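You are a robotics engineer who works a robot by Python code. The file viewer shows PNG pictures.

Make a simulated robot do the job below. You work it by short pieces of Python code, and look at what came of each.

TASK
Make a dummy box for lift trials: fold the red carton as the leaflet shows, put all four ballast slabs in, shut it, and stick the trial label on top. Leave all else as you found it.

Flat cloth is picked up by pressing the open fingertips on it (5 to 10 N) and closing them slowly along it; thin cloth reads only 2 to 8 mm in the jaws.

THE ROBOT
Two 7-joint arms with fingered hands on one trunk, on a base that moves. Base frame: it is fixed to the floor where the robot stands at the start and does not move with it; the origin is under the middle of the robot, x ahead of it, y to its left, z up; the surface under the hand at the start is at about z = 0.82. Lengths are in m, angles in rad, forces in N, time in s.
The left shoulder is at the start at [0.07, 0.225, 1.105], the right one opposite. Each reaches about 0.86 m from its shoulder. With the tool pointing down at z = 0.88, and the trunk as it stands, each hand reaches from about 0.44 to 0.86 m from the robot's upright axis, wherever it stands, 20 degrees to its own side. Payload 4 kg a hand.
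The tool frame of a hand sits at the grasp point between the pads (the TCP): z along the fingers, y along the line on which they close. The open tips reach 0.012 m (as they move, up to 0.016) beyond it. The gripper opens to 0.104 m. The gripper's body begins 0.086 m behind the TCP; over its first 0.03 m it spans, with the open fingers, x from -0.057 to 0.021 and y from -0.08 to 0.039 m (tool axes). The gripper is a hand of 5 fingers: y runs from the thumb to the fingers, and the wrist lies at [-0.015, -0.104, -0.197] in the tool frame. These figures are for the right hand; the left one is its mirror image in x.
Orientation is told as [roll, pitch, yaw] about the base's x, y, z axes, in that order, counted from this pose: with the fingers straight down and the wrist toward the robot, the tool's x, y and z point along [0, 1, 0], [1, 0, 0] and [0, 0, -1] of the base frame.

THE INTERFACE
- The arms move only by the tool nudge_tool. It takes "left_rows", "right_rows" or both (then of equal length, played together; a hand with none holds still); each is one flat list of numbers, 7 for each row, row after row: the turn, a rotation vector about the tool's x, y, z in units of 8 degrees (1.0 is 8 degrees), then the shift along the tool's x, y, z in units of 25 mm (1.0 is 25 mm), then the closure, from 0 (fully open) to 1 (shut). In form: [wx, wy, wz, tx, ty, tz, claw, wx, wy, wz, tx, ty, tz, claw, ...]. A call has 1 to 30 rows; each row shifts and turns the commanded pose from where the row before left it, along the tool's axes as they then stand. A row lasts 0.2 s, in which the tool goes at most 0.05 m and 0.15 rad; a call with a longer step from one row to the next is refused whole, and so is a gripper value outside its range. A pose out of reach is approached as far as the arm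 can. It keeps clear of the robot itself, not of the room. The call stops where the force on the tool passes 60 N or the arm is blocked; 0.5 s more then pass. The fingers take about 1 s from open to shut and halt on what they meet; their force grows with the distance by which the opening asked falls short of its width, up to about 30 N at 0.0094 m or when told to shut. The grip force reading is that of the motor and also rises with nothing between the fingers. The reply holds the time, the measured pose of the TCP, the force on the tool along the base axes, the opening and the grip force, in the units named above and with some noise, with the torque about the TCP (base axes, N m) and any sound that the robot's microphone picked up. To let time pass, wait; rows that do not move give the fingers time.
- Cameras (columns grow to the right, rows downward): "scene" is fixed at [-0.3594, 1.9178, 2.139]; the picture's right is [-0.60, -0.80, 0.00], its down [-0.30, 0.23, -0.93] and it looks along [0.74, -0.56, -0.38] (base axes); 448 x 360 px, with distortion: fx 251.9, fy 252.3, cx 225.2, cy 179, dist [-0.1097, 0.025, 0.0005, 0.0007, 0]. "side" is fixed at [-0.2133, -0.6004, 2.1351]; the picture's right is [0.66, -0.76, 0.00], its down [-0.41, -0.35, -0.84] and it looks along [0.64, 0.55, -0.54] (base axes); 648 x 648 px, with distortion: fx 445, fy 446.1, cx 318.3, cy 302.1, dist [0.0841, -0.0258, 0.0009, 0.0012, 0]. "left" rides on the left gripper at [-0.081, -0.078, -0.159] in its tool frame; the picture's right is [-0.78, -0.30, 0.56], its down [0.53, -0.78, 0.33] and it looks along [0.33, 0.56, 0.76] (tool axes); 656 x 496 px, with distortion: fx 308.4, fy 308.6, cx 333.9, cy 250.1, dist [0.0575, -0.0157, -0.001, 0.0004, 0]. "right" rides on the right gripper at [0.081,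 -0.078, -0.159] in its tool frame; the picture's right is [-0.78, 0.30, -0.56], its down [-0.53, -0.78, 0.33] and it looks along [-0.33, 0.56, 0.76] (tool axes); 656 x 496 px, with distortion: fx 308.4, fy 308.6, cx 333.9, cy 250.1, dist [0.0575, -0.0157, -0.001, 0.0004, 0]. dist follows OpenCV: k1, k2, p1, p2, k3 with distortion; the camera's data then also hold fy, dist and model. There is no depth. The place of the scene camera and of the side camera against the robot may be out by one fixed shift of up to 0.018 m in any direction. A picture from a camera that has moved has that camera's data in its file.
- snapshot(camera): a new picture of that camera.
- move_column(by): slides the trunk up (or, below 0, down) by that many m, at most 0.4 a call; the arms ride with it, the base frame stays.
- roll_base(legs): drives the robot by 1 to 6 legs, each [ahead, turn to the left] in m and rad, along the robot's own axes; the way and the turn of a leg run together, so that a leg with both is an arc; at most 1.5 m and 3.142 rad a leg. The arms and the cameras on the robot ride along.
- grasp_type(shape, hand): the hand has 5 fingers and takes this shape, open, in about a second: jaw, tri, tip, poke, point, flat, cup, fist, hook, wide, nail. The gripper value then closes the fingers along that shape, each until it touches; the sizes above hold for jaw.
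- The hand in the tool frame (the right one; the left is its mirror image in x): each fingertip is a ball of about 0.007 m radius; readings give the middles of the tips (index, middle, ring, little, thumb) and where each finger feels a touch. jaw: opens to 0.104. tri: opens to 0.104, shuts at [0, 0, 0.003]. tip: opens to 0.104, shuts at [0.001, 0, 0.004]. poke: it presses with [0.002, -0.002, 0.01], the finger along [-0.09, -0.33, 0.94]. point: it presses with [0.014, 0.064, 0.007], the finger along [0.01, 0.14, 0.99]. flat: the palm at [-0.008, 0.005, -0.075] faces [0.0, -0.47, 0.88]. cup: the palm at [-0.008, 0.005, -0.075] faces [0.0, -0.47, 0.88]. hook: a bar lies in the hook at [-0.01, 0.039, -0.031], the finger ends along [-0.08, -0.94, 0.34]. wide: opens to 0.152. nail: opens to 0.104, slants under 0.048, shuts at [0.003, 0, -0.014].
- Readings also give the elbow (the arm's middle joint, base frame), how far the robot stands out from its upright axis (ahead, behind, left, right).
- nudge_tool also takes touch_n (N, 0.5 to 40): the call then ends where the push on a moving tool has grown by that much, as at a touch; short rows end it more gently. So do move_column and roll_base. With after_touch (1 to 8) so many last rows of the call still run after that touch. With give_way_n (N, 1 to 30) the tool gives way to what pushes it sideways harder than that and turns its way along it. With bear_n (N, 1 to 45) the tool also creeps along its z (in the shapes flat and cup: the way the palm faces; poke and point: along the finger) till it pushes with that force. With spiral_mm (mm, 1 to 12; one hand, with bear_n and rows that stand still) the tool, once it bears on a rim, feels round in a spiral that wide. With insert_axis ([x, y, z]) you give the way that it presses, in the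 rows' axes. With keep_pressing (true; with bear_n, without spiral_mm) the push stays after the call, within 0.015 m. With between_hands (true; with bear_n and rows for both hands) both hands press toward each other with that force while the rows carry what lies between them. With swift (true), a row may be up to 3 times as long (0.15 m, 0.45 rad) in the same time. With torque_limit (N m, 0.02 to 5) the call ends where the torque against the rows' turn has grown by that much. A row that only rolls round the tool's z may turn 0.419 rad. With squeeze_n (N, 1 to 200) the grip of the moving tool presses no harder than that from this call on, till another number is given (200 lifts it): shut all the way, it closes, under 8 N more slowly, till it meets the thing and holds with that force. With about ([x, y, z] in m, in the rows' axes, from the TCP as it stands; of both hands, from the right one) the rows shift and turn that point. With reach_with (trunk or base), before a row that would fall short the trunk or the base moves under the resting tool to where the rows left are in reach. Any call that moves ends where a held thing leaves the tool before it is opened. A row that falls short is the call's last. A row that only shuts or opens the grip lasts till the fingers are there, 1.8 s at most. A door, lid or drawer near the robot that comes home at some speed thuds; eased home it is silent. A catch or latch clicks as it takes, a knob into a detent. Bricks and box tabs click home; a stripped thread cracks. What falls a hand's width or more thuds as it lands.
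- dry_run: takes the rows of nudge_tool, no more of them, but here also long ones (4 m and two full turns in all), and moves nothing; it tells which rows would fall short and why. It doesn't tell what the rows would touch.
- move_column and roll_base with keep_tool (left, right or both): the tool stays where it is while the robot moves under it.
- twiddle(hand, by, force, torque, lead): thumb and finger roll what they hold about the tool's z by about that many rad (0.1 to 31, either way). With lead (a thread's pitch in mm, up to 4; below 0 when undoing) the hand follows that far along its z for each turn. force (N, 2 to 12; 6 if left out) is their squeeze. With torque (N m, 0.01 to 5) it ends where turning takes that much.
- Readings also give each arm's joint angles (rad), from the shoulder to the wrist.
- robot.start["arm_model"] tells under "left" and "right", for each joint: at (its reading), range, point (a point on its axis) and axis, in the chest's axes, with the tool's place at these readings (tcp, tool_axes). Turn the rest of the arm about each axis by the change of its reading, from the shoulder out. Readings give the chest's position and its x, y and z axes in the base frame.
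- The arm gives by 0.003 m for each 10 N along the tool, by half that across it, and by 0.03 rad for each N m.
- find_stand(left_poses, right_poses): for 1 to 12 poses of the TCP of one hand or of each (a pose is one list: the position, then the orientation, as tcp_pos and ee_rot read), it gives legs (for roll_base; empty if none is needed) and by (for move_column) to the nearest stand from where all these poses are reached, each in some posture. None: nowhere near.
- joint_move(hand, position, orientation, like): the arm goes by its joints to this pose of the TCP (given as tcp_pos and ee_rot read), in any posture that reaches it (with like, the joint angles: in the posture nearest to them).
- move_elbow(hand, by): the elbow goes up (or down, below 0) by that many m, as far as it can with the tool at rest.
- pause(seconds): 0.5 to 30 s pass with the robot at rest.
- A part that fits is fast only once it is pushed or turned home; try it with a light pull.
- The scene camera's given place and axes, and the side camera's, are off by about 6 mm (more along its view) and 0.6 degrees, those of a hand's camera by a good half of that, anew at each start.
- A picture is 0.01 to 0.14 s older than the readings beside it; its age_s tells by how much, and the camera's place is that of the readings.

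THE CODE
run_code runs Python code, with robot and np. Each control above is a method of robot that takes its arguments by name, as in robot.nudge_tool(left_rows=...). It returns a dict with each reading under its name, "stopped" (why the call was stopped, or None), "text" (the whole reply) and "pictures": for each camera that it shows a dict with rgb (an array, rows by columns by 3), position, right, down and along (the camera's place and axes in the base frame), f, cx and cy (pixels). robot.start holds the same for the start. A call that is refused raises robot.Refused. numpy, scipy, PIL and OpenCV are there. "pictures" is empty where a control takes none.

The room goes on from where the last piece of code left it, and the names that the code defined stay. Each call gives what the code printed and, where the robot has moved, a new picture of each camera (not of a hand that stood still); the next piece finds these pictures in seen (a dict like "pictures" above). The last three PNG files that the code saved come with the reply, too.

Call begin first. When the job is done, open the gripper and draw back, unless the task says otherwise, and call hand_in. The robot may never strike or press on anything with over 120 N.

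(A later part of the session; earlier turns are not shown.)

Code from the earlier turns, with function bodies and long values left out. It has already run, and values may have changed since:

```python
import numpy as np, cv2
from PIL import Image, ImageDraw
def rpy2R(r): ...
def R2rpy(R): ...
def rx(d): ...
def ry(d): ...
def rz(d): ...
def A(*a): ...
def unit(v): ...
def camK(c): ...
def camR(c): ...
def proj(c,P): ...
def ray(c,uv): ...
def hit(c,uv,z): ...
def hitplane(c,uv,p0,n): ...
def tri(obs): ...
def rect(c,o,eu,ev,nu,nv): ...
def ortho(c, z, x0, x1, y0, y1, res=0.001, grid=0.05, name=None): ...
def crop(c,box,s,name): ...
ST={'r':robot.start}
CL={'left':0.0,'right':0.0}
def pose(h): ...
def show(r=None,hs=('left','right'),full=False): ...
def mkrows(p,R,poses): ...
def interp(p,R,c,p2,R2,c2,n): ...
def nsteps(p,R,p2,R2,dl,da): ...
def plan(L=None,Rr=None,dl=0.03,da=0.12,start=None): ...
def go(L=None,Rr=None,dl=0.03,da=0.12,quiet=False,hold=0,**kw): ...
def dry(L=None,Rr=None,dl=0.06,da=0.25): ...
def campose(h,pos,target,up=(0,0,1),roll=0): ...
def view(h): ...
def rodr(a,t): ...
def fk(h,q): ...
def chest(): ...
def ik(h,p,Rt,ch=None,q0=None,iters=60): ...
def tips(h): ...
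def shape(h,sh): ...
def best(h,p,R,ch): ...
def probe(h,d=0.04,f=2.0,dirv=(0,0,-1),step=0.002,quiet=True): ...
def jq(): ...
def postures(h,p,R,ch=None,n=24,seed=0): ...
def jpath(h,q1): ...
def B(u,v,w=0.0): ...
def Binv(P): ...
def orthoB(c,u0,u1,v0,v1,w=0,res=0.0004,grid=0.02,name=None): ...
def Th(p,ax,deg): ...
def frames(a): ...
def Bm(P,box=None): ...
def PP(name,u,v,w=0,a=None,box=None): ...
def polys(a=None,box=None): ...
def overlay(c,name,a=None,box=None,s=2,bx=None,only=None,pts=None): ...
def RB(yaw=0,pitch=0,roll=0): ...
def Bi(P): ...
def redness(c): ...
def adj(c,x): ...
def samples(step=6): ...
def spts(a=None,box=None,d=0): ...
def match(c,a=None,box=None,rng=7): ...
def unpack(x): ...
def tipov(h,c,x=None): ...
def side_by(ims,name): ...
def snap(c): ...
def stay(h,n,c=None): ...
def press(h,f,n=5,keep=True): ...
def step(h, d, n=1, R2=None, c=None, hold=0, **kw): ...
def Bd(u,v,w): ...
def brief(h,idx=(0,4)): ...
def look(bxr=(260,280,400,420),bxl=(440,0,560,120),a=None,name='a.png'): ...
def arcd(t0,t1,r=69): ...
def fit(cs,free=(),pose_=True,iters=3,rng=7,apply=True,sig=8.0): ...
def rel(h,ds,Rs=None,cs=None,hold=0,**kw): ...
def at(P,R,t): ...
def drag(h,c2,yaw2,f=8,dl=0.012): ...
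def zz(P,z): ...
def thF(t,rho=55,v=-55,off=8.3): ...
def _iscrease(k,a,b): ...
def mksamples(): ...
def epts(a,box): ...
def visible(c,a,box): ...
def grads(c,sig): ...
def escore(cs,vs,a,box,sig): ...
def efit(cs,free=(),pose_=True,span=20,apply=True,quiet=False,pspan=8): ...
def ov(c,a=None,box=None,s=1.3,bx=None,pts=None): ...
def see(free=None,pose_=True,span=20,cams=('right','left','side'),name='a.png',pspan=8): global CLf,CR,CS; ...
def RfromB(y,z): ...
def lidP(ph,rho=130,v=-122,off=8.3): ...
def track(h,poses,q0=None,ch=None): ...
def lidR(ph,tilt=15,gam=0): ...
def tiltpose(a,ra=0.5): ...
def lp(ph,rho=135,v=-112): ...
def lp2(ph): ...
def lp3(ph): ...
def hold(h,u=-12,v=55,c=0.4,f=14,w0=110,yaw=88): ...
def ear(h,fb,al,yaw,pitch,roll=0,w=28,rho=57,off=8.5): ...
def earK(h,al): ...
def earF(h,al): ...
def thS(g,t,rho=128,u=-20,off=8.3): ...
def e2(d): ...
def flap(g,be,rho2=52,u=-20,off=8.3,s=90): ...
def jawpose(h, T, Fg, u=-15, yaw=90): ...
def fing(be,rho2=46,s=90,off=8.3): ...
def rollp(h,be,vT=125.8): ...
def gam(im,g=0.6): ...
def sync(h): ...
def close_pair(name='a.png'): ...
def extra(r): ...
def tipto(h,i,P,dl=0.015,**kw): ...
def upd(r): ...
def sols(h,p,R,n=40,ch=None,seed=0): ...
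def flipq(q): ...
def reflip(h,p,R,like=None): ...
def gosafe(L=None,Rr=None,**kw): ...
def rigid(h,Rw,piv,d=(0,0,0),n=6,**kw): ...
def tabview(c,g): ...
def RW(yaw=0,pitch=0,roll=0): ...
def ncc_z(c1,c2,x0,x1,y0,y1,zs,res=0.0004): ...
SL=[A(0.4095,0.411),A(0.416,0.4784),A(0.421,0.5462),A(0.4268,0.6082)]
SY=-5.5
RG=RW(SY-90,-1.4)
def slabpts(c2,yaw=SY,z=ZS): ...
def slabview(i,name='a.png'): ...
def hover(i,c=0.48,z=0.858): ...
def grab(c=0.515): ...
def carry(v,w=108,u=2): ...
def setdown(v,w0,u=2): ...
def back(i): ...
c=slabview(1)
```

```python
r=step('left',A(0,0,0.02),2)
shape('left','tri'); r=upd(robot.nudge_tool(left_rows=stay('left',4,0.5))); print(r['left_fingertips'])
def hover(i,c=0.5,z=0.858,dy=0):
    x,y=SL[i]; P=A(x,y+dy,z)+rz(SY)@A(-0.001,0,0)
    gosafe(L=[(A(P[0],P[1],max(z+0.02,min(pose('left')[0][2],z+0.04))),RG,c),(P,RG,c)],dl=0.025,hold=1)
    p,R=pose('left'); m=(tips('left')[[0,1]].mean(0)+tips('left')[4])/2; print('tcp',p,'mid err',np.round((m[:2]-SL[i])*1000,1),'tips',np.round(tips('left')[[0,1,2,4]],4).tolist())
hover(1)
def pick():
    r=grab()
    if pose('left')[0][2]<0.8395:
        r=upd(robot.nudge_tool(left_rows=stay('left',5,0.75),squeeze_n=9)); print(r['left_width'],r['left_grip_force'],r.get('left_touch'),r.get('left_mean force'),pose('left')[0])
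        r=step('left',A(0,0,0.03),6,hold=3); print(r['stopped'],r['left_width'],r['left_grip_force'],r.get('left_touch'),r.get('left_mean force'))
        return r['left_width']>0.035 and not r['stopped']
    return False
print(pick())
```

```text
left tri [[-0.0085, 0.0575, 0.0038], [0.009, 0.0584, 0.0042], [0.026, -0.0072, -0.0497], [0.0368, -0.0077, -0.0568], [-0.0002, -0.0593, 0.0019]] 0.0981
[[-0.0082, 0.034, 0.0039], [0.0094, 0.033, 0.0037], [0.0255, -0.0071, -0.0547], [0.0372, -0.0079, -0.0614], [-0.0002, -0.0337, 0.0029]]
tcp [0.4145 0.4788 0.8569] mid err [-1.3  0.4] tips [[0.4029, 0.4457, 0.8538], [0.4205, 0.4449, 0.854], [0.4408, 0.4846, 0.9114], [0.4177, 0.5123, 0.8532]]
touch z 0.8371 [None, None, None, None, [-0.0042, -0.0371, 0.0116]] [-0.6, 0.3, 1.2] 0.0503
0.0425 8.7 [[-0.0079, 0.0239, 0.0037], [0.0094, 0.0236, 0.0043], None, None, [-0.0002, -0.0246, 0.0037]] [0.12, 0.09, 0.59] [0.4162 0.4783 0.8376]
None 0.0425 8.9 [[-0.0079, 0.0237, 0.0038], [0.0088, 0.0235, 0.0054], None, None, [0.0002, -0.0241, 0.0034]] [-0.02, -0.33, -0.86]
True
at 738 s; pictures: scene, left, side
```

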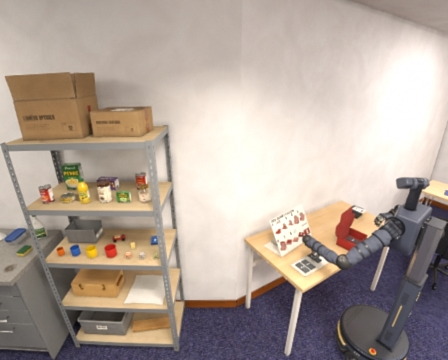

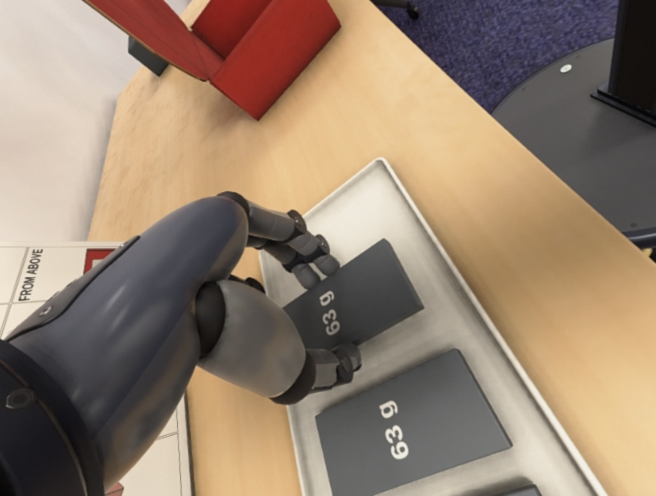

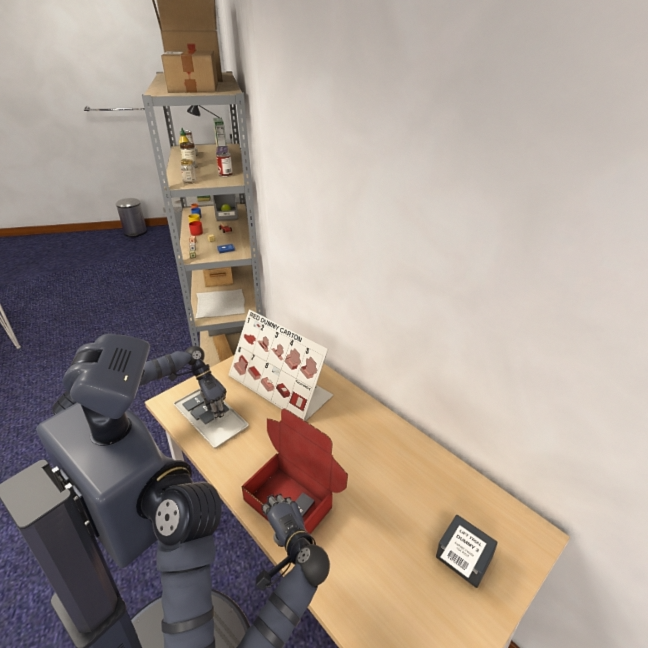

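```python
carry(36)
setdown(36,0)
c=snap('left'); ov(c).save('b.png')
R=RB(-90,-1.4); gosafe(L=[(Bm((-4,120,112)),R,0.5),(Bm((-4,290,112)),R,0.5)]); hover(2,dy=-0.0015); c=slabview(2)
```

```text
carried None 0.0424 8.6 [[-0.0088, 0.0225, 0.0052], [0.0089, 0.0235, 0.0045], None, None, [-0.0002, -0.0246, 0.0046]] [0.29, -0.5, -0.19]
l tcp [ 0.9 37.9 13.4] tips [-7.1  9.1 10. ] [ 0.1 67.9  9.6] F [-1.8, -0.6, -0.5] touch [[-0.0082, 0.024, 0.0038], [0.0096, 0.0233, 0.0041], None, None, [-0.0014, -0.0251, 0.0028]] stopped in row 9 (left hand): the force on the tool changed by as much as was asked; the commanded pose now lies on the row's line, as far along as the tool got []
released 0.0556 [None, None, None, None, [-0.0034, -0.0428, 0.0108]] [-0.15, -0.37, 1.26]
tcp [0.421  0.5434 0.857 ] mid err [ 0.1 -2.8] tips [[0.4088, 0.5117, 0.8539], [0.4265, 0.5094, 0.8547], [0.4471, 0.5497, 0.9126], [0.4246, 0.5763, 0.853]]
at 757 s; pictures: scene, left, side, b.png, a.png
```

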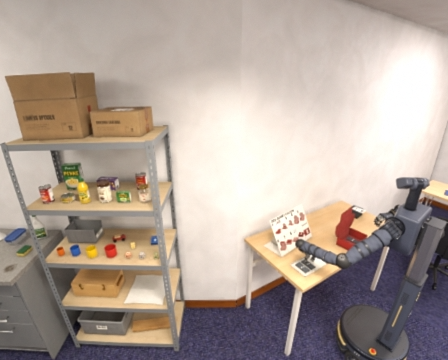

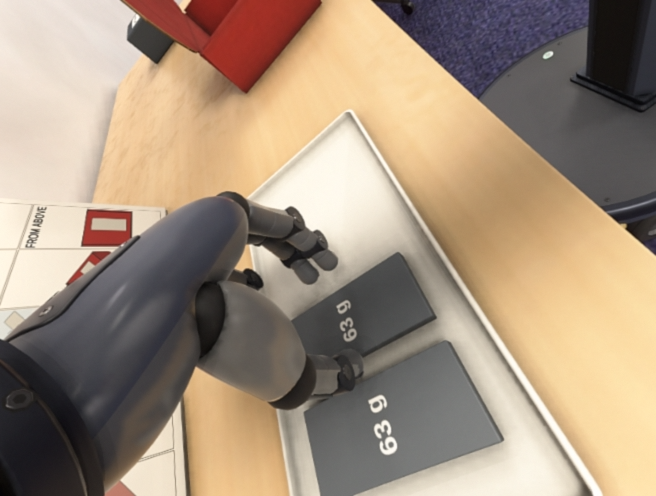

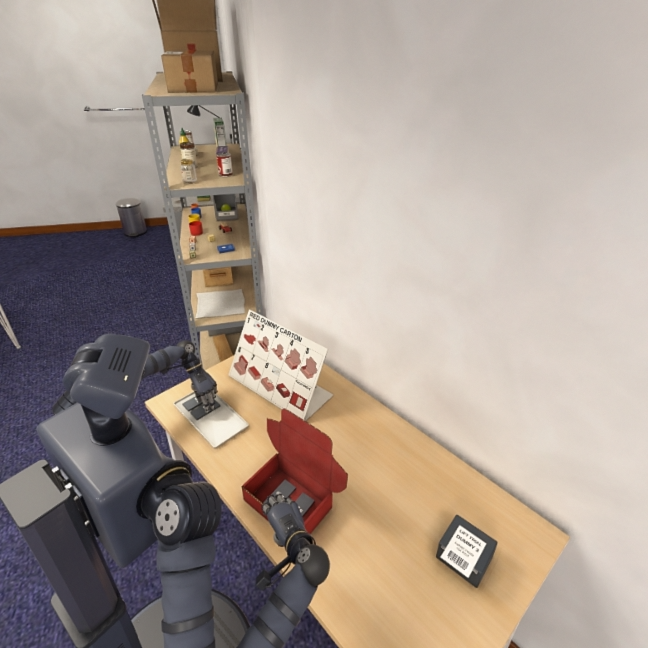

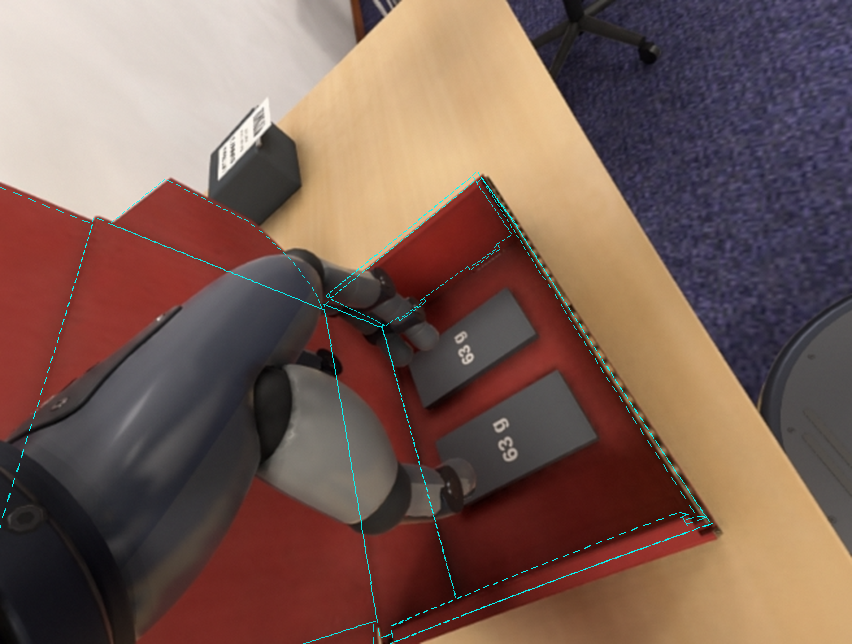

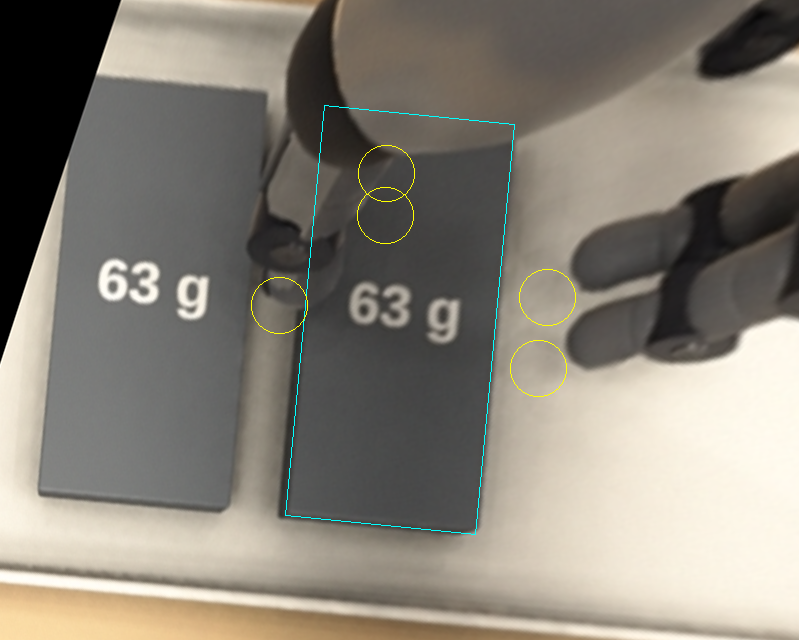

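```python
r=step('left',A(0,0.001,-0.010),2,hold=2)
r=probe('left',0.02,1.5); print('touch z',pose('left')[0],r.get('left_touch'),r['left_force'])
r=step('left',A(0,-0.004,0.0005),3,hold=1); print(pose('left')[0],r.get('left_touch'),r['left_force'])
r=probe('left',0.01,1.5); print('touch z',pose('left')[0],r.get('left_touch'),r['left_force'])
if pose('left')[0][2]<0.8392:
    r=step('left',A(0,0,0.0003),5,c=0.75,hold=2,squeeze_n=9); print(r['left_width'],r['left_grip_force'],r.get('left_touch'),r.get('left_mean force'),pose('left')[0])
    r=step('left',A(0,0,0.03),6,hold=3); print(r['stopped'],r['left_width'],r['left_grip_force'],r.get('left_touch'),r.get('left_mean force'))
```

```text
touch z [0.4208 0.5461 0.8374] None [-0.1, -0.4, -0.4]
[0.4213 0.5409 0.8363] None [0.1, 0.0, -0.5]
touch z [0.4218 0.5429 0.8353] [None, None, None, None, [-0.0024, -0.0327, 0.0082]] [0.5, 0.0, -0.4]
0.0436 8.6 [[-0.0092, 0.0253, 0.0038], [0.008, 0.0237, 0.0055], None, None, [-0.0007, -0.0244, 0.0027]] [0.2, -0.22, 1.01] [0.4218 0.5426 0.8354]
None 0.0434 8.6 [[-0.009, 0.0255, 0.0043], [0.0086, 0.0243, 0.0049], None, None, [0.0002, -0.0234, 0.0034]] [-0.19, 0.03, -0.54]
at 766 s; pictures: scene, left, side
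```

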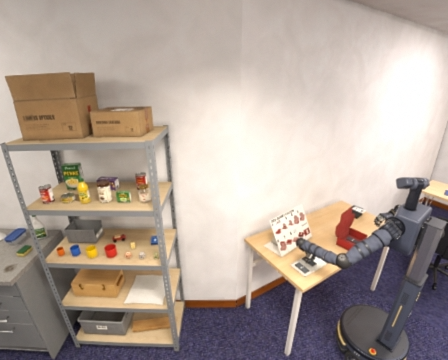

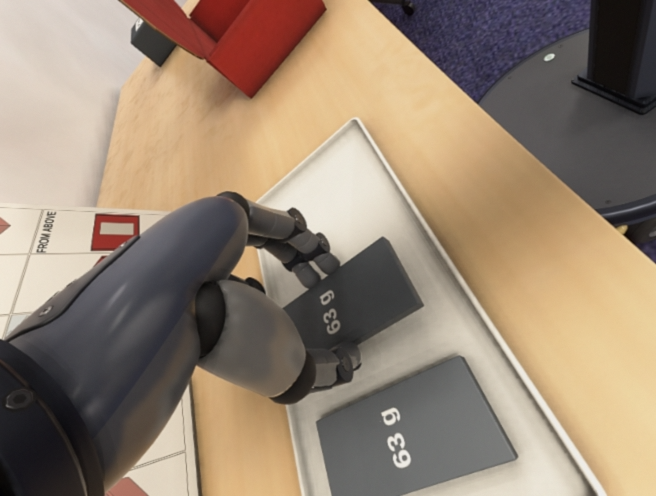

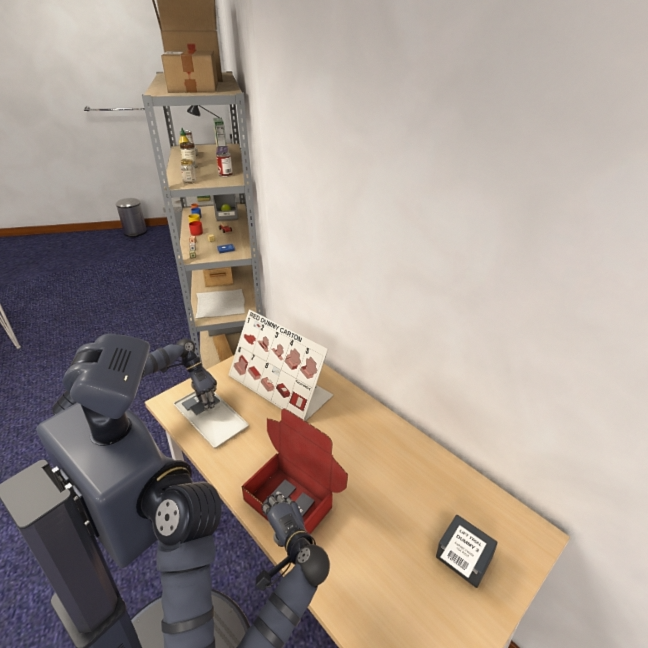

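```python
def carry(v,w=108,u=2):
    R=RB(-90,-1.4); p=pose('left')[0]; c=CL['left']
    r=gosafe(L=[(A(p[0],p[1]-0.02,0.90),RG,c),(Bm((u+20,400,w)),RG,c),(Bm((u-6,290,w)),R,c),(Bm((u-6,120,w)),R,c),(Bm((u,v,w)),R,c)],dl=0.024,da=0.06,hold=2)
    print('carried',r['stopped'],r['left_width'],r['left_grip_force'],r.get('left_touch'),r.get('left_mean force'))
carry(-37)
setdown(-37,8)
c=snap('left'); ov(c).save('b.png')
R=RB(-90,-1.4); gosafe(L=[(Bm((-4,120,112)),R,0.5),(Bm((-4,290,112)),R,0.5)]); hover(3); c=slabview(3)
```

```text
carried stopped in row 22 (left hand): the held thing left the tool; the commanded pose is now the measured one 0.0282 8.8 None None
l tcp [  1.7 -38.6  21.4] tips [ -7.3 -59.3  17.9] [  1.2 -17.3  18.1] F [-0.2, 0.5, 0.4] touch [[-0.0116, 0.0196, 0.0116], None, None, None, [0.0013, -0.0216, 0.0112]] stopped in row 9 (left hand): the force on the tool changed by as much as was asked; the commanded pose now lies on the row's line, as far along as the tool got []
released 0.0554 None [-0.11, 0.3, 0.94]
tcp [0.4237 0.6098 0.8579] mid err [-3.1  1.6] tips [[0.4115, 0.5768, 0.8552], [0.4298, 0.5745, 0.854], [0.4499, 0.6157, 0.9125], [0.4266, 0.644, 0.8547]]
at 787 s; pictures: scene, left, side, b.png, a.png
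```

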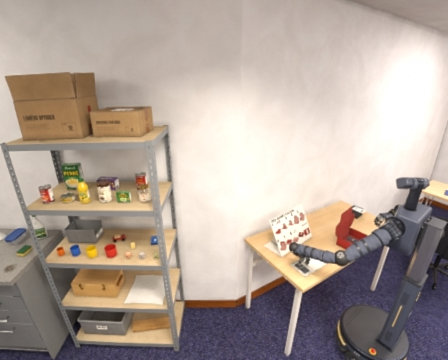

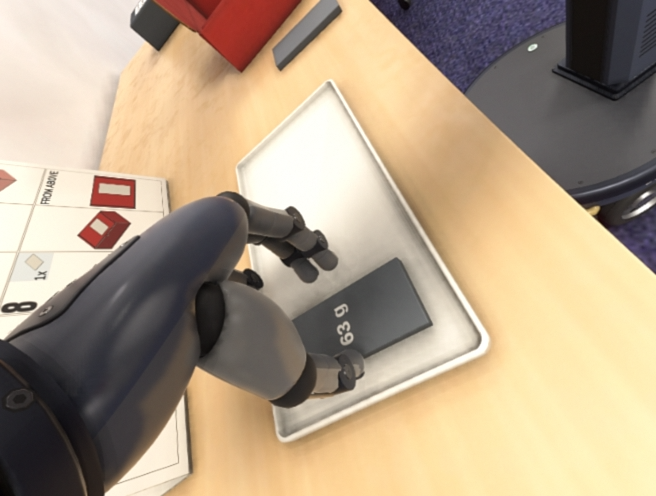

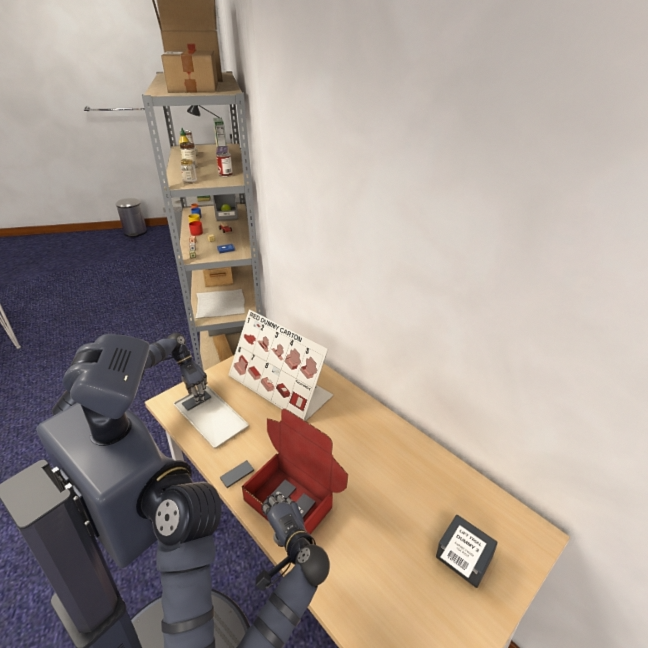

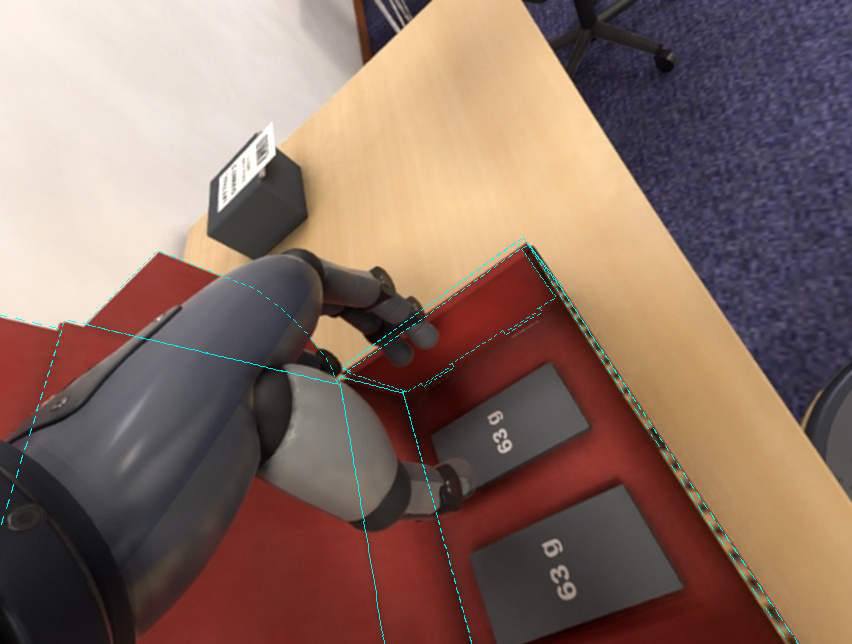

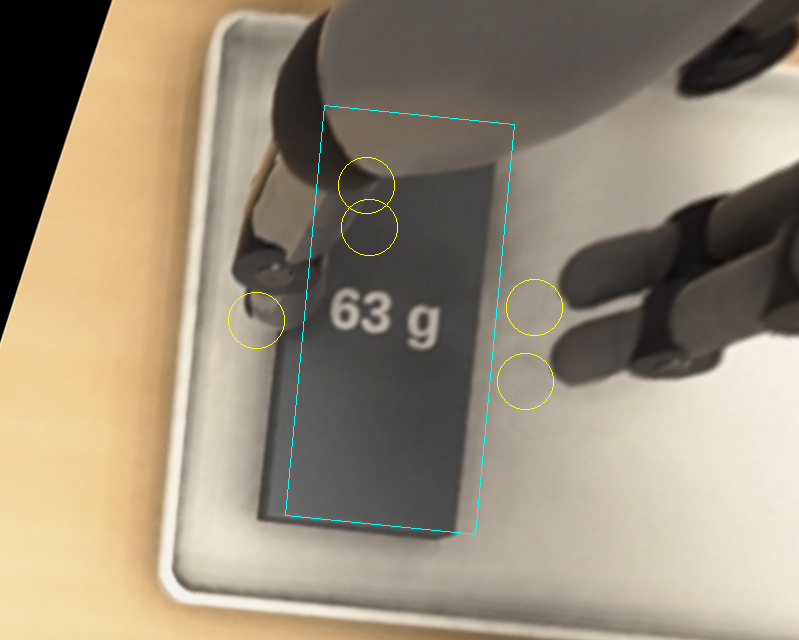

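```python
SL[3]=A(0.4265,0.6125); hover(3)
def pick(press_=0.001):
    r=grab()
    if pose('left')[0][2]>0.8395: return False
    r=step('left',A(0,0,-press_),1,hold=1)
    r=upd(robot.nudge_tool(left_rows=stay('left',5,0.75),squeeze_n=9)); print(r['left_width'],r['left_grip_force'],r.get('left_touch'),r.get('left_mean force'),pose('left')[0])
    r=step('left',A(0,0,0.022+press_),4); print(r['stopped'],r['left_width'],r['left_grip_force'],r.get('left_touch'))
    return r['left_width']>0.035 and not r['stopped']
def deepen(P,depth=0.004):
    c=CL['left']; r=gosafe(L=[(A(P[0],P[1],0.857),RG,c)],dl=0.03)
    if r['stopped']: print(r['stopped']); return False
    r=probe('left',0.02,2.0); z0=pose('left')[0][2]; print('rim touch',pose('left')[0],r.get('left_touch'))
    r=upd(robot.nudge_tool(left_rows=stay('left',1),squeeze_n=4))
    for i in range(5):
        r=step('left',A(0,0,-0.0015),1,hold=1); print('  dz %.1f'%((pose('left')[0][2]-z0)*1000),r['left_force'],r['left_width'],r['left_grip_force'],r.get('left_touch'))
        if z0-pose('left')[0][2]>depth or r['left_force'][2]>14: break
    r=upd(robot.nudge_tool(left_rows=stay('left',3),squeeze_n=13))
    r=step('left',A(0,0,0.02),4,hold=1); print(r['stopped'],r['left_width'],r['left_grip_force'],r.get('left_touch'),r['left_force'])
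    return r['left_width']>0.035 and not r['stopped']
RIM=A(0.407,0.3662)
ok=pick()
if ok:
    c0=snap('left'); ok=deepen(RIM); c1=snap('left')
    side_by([Image.fromarray(x['rgb']).crop((250,190,470,410)).resize((770,770),Image.LANCZOS) for x in (c0,c1)],'a.png')
print(ok)
```

```text
tcp [0.4261 0.6125 0.8581] mid err [-0.4  0. ] tips [[0.4136, 0.5796, 0.8552], [0.432, 0.5772, 0.8541], [0.452, 0.6179, 0.9129], [0.4294, 0.6467, 0.8551]]
touch z 0.8358 [None, None, None, None, [-0.0038, -0.0369, 0.0123]] [0.5, 0.3, 0.4] 0.0507
0.0435 9.0 [[-0.0089, 0.024, 0.0041], [0.0073, 0.0237, 0.0044], None, None, [-0.0005, -0.0265, 0.0056]] [0.12, 0.51, 2.39] [0.4276 0.6125 0.8354]
None 0.0434 9.2 [[-0.0088, 0.0241, 0.0038], [0.0075, 0.0237, 0.0037], None, None, [-0.0005, -0.0238, 0.0028]]
rim touch [0.4054 0.3667 0.845 ] [[-0.0087, 0.0246, 0.0048], [0.0081, 0.0242, 0.0041], None, None, [0.0001, -0.0238, 0.0026]]
  dz -0.4 [-0.2, 1.0, 2.9] 0.0433 4.3 [[-0.0087, 0.0227, 0.0036], [0.0089, 0.0234, 0.0032], None, None, [0.0005, -0.0247, 0.0032]]
  dz -2.5 [-0.3, 0.3, 4.5] 0.044 4.1 [[-0.0089, 0.0232, 0.0036], [0.009, 0.0228, 0.0033], None, None, [-0.0004, -0.0251, 0.003]]
  dz -2.2 [-0.5, 0.6, 3.7] 0.0441 3.8 [[-0.0092, 0.0227, 0.0038], [0.0099, 0.0233, 0.0026], None, None, [-0.0002, -0.025, 0.0034]]
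  dz -5.9 [-0.1, 1.1, 4.4] 0.0441 4.3 [[-0.0094, 0.0223, 0.0038], [0.0092, 0.0235, 0.0029], None, None, [-0.0008, -0.025, 0.0032]]
None 0.0427 12.6 [[-0.0095, 0.0229, 0.0036], [0.0092, 0.0243, 0.0034], None, None, [0.0001, -0.0245, 0.0034]] [-0.3, 0.5, -0.9]
True
at 803 s; pictures: scene, left, side, a.png
```

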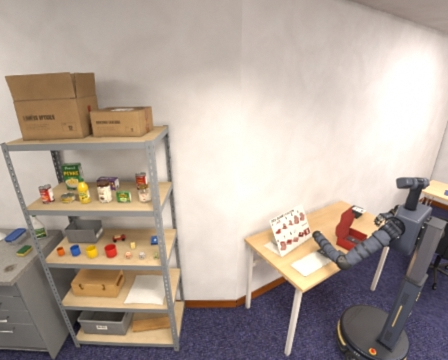

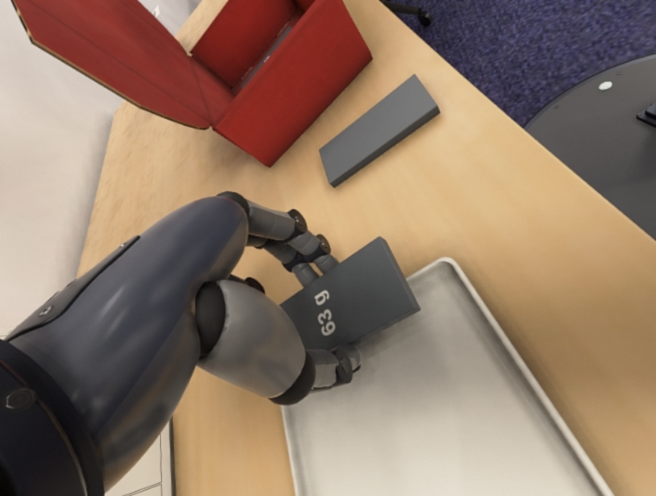

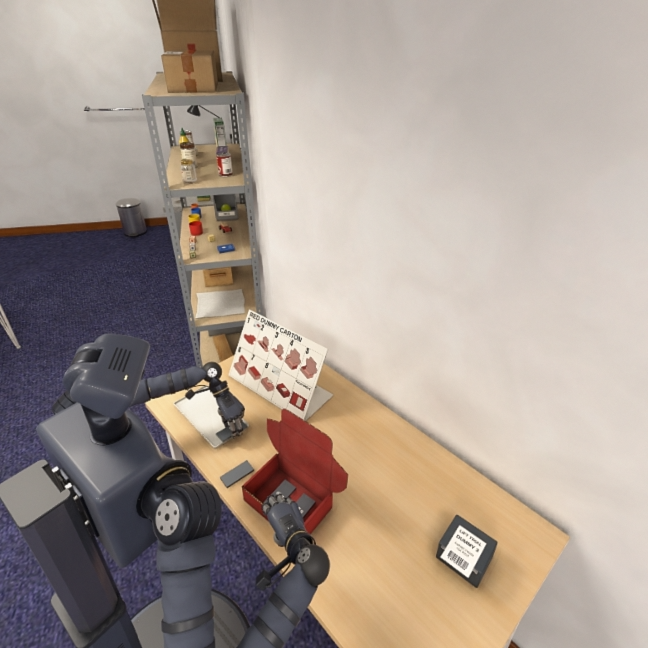

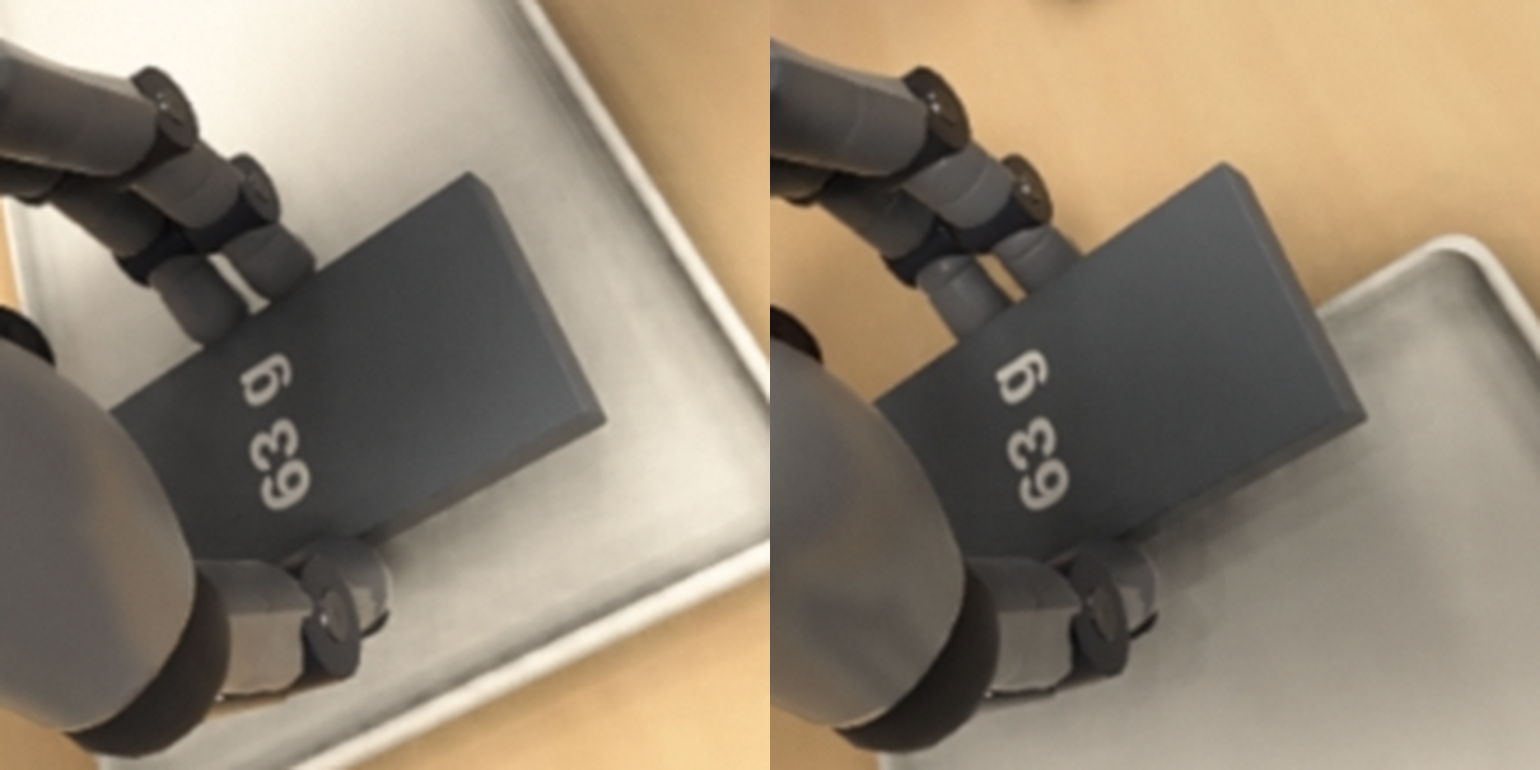

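```python
C3=c1
def carry(v,w=108,u=2):
    R=RB(-90,-1.4); p=pose('left')[0]; c=CL['left']
    r=gosafe(L=[(Bm((u+10,290,w-20)),R,c),(Bm((u-6,210,w)),R,c),(Bm((u-6,120,w)),R,c),(Bm((u,v,w)),R,c)],dl=0.022,da=0.06,hold=1)
    print('carried',r['stopped'],r['left_width'],r['left_grip_force'],r.get('left_touch'))
    assert not r['stopped'] and r['left_width']>0.035
carry(-37)
CLf=snap('left'); CR=snap('right')
setdown(-38,8)
CLf=snap('left'); efit([CLf,CR],['K','F'],True,4,pspan=7)
orthoB_=lambda c,w: Image.fromarray(rect(c,Bm((110,150,w)),Bd(0,-0.4,0),Bd(-0.4,0,0),750,550))
side_by([ov(CLf,s=1.11),orthoB_(CLf,14)],'b.png')
ortho(C3,0.829,0.24,0.42,0.14,0.32,res=0.00025,grid=0.02).save('a.png')
```

```text
carried None 0.0428 12.9 [[-0.01, 0.0236, 0.0041], [0.0088, 0.0241, 0.0039], None, None, [0.0, -0.024, 0.0024]]
l tcp [  2.2 -38.7  21.9] tips [ -7.6 -66.9  18.7] [ 2.8 -8.6 18.3] F [0.4, -0.2, 1.9] touch [[-0.0088, 0.0233, 0.0044], [0.0095, 0.024, 0.0054], None, None, [-0.0003, -0.0248, 0.0023]] stopped in row 10 (left hand): the force on the tool changed by as much as was asked; the commanded pose now lies on the row's line, as far along as the tool got []
released 0.0555 None [0.26, -0.02, 0.75]
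efit d [2.6 0.3] 0.12 {'K': 85.9, 'F': 87.9} box [0.3567 0.0275] 2.24
at 816 s; pictures: scene, left, side, b.png, a.png
```

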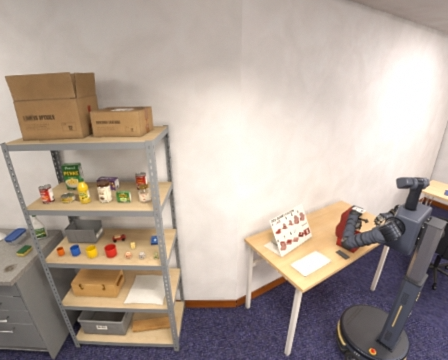

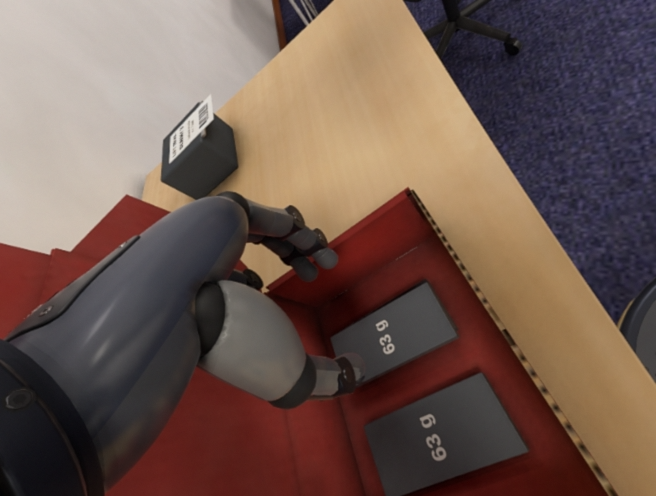

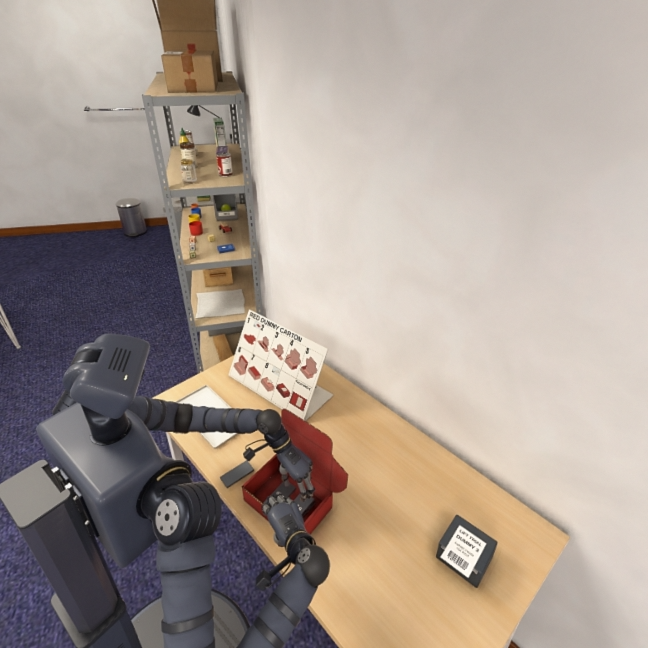

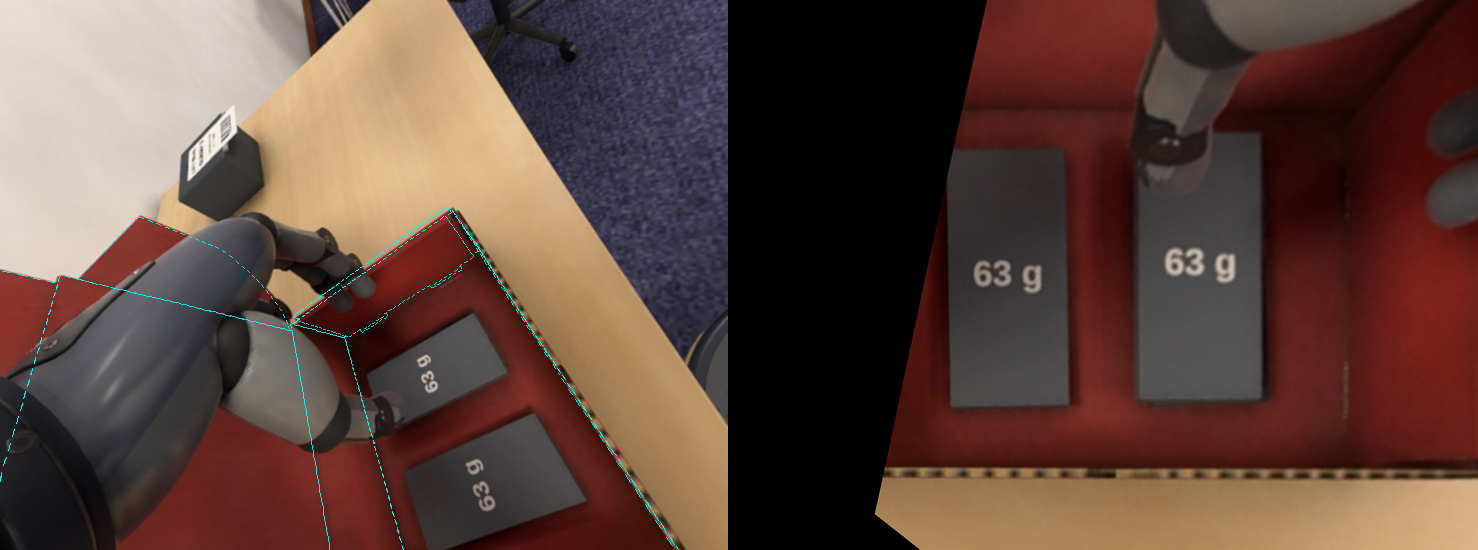

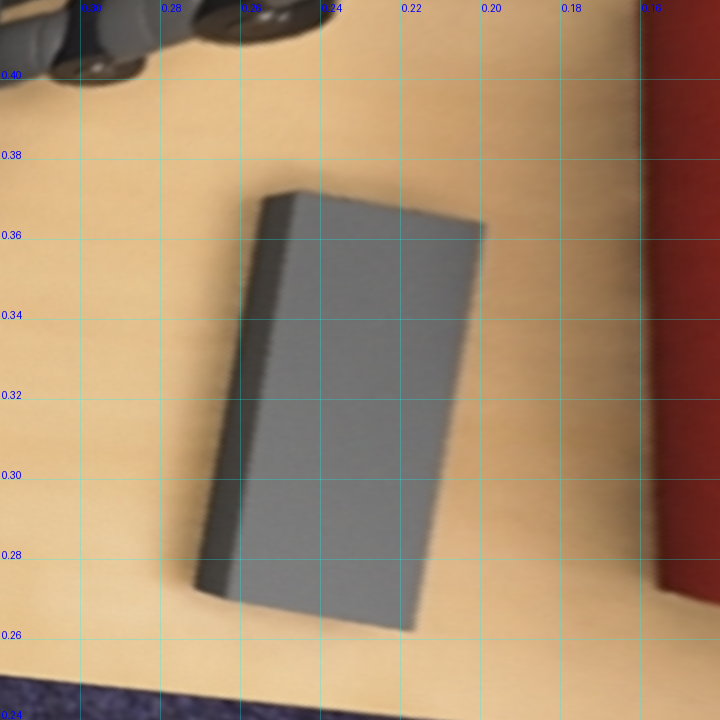

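```python
SL.append(A(0.3174,0.231)); RG0=RG.copy(); SY0=SY; SY=-9.9; RG=RW(SY-90,-1.4); ZS=0.829
R=RB(-90,-1.4); gosafe(L=[(Bm((-10,120,115)),R,0.5),(A(0.317,0.231,0.935),RG,0.5)]); hover(4,z=0.853); c=slabview(4,'b.png')
r=grab(); assert pose('left')[0][2]<0.8345
r=step('left',A(0,0,-0.001),1,hold=1)
r=upd(robot.nudge_tool(left_rows=stay('left',5,0.75),squeeze_n=9)); print(r['left_width'],r['left_grip_force'],r.get('left_touch'),r.get('left_mean force'),pose('left')[0])
r=step('left',A(0.005,0.005,0.026),4); print(r['stopped'],r['left_width'],r['left_grip_force'],r.get('left_touch'))
assert r['left_width']>0.035 and not r['stopped']
RG=RG0; SY=SY0
c0=snap('left'); ok=deepen(RIM,0.0035); c1=snap('left')
side_by([Image.fromarray(x['rgb']).crop((250,190,470,410)).resize((770,770),Image.LANCZOS) for x in (c0,c1)],'a.png'); print(ok)
```

```text
tcp [0.3143 0.2319 0.8536] mid err [-2.9  1.3] tips [[0.3001, 0.201, 0.8504], [0.3174, 0.1979, 0.85], [0.3402, 0.2354, 0.9091], [0.3202, 0.2652, 0.8494]]
touch z 0.8334 [None, None, None, None, [-0.0042, -0.037, 0.0113]] [-0.5, -0.7, 0.9] 0.0505
0.0417 9.2 [[-0.0087, 0.0234, 0.004], [0.0089, 0.0234, 0.0043], None, None, [-0.0005, -0.0263, 0.005]] [-0.03, 0.58, 2.95] [0.315  0.2331 0.8324]
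stopped in row 4 (left hand): the held thing left the tool; the commanded pose is now the measured one 0.0267 9.3 None
Traceback (most recent call last):
  File "code134", line 8, in <module>
    assert r['left_width']>0.035 and not r['stopped']
           ^^^^^^^^^^^^^^^^^^^^^^^^^^^^^^^^^^^^^^^^^^
AssertionError
at 827 s; pictures: scene, left, side, b.png
```

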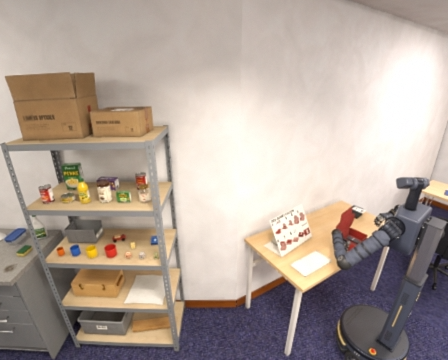

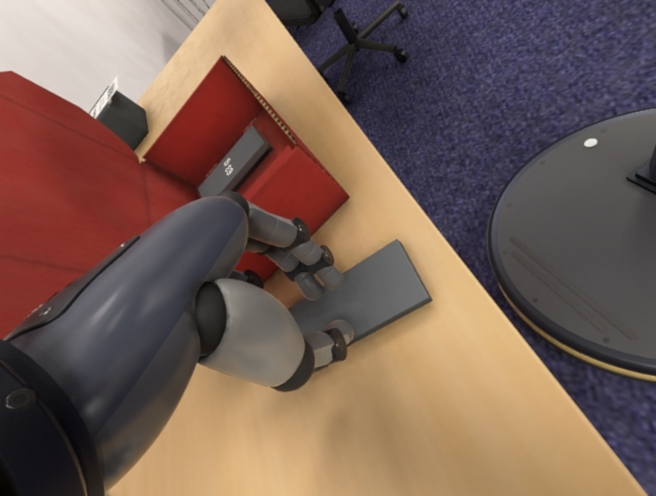

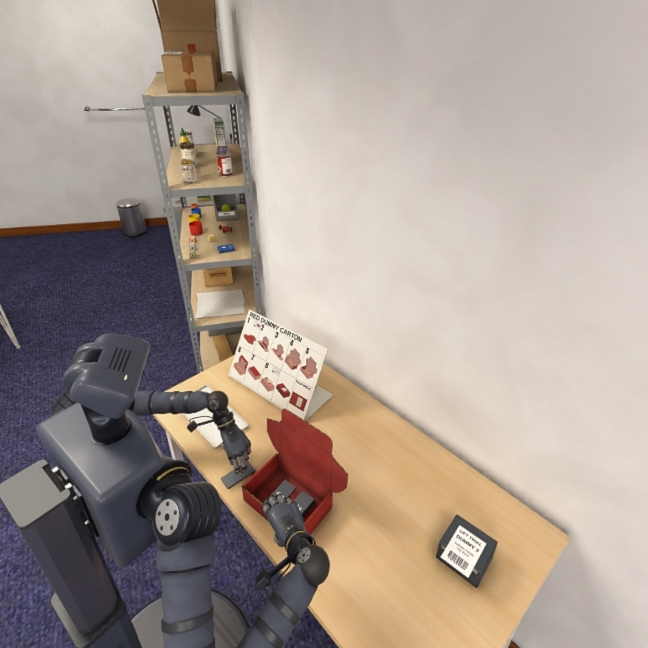

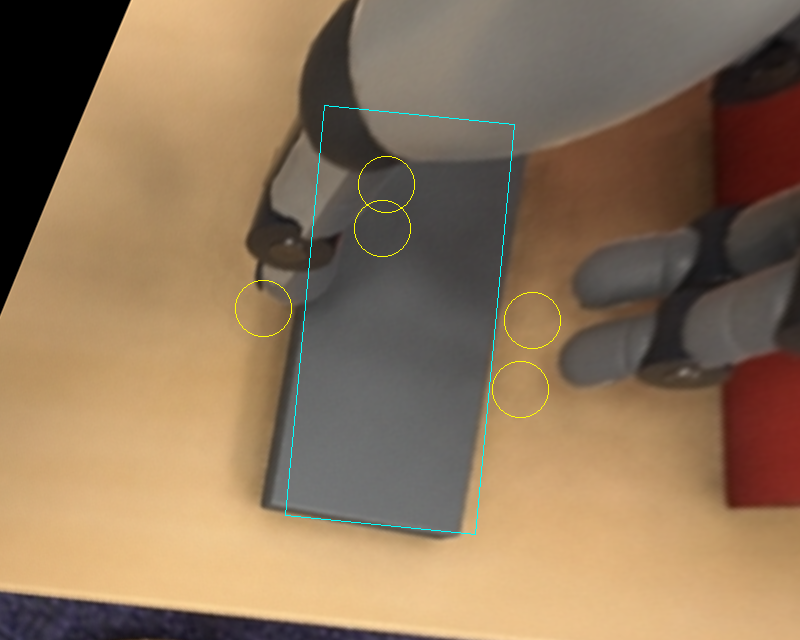

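```python
r=step('left',A(0,0,0.025),3,c=0.5,squeeze_n=200)
shape('left','nail')
for c in (0.3,0.4,0.45,0.48,0.5,0.52,0.55,0.6):
    r=upd(robot.nudge_tool(left_rows=stay('left',3,c))); print(c,r['left_width'],r['left_fingertips'][0],r['left_fingertips'][4])
r=upd(robot.nudge_tool(left_rows=stay('left',3,0.49)))
c=snap('left')
side_by([ortho(c,0.829,0.24,0.42,0.14,0.32,res=0.00025,grid=0.02),Image.fromarray(c['rgb']).crop((240,190,460,430)).resize((660,720),Image.LANCZOS)],'a.png')
```

```text
left nail [[-0.0009, 0.0571, 0.0028], [0.0089, -0.0034, -0.0426], [0.0248, -0.0062, -0.0563], [0.0359, -0.0076, -0.0627], [0.0002, -0.0599, 0.0023]] 0.0937
0.3 0.0733 [0.0007, 0.0427, 0.0039] [0.0004, -0.0441, 0.0027]
0.4 0.0618 [-0.0004, 0.0365, -0.0022] [0.0017, -0.038, -0.0037]
0.45 0.0563 [0.0005, 0.0354, -0.0072] [-0.0005, -0.0361, -0.0081]
0.48 0.0541 [0.0003, 0.0328, -0.0095] [-0.0003, -0.0333, -0.0095]
0.5 0.0525 [0.0001, 0.0329, -0.0116] [0.0003, -0.0347, -0.0118]
0.52 0.0508 [-0.0014, 0.0305, -0.0125] [0.0003, -0.0325, -0.0134]
0.55 0.0468 [-0.0006, 0.0301, -0.0144] [-0.0004, -0.0298, -0.0141]
0.6 0.0409 [-0.0008, 0.0281, -0.0142] [-0.0011, -0.0291, -0.0147]
at 839 s; pictures: scene, left, side, a.png
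```

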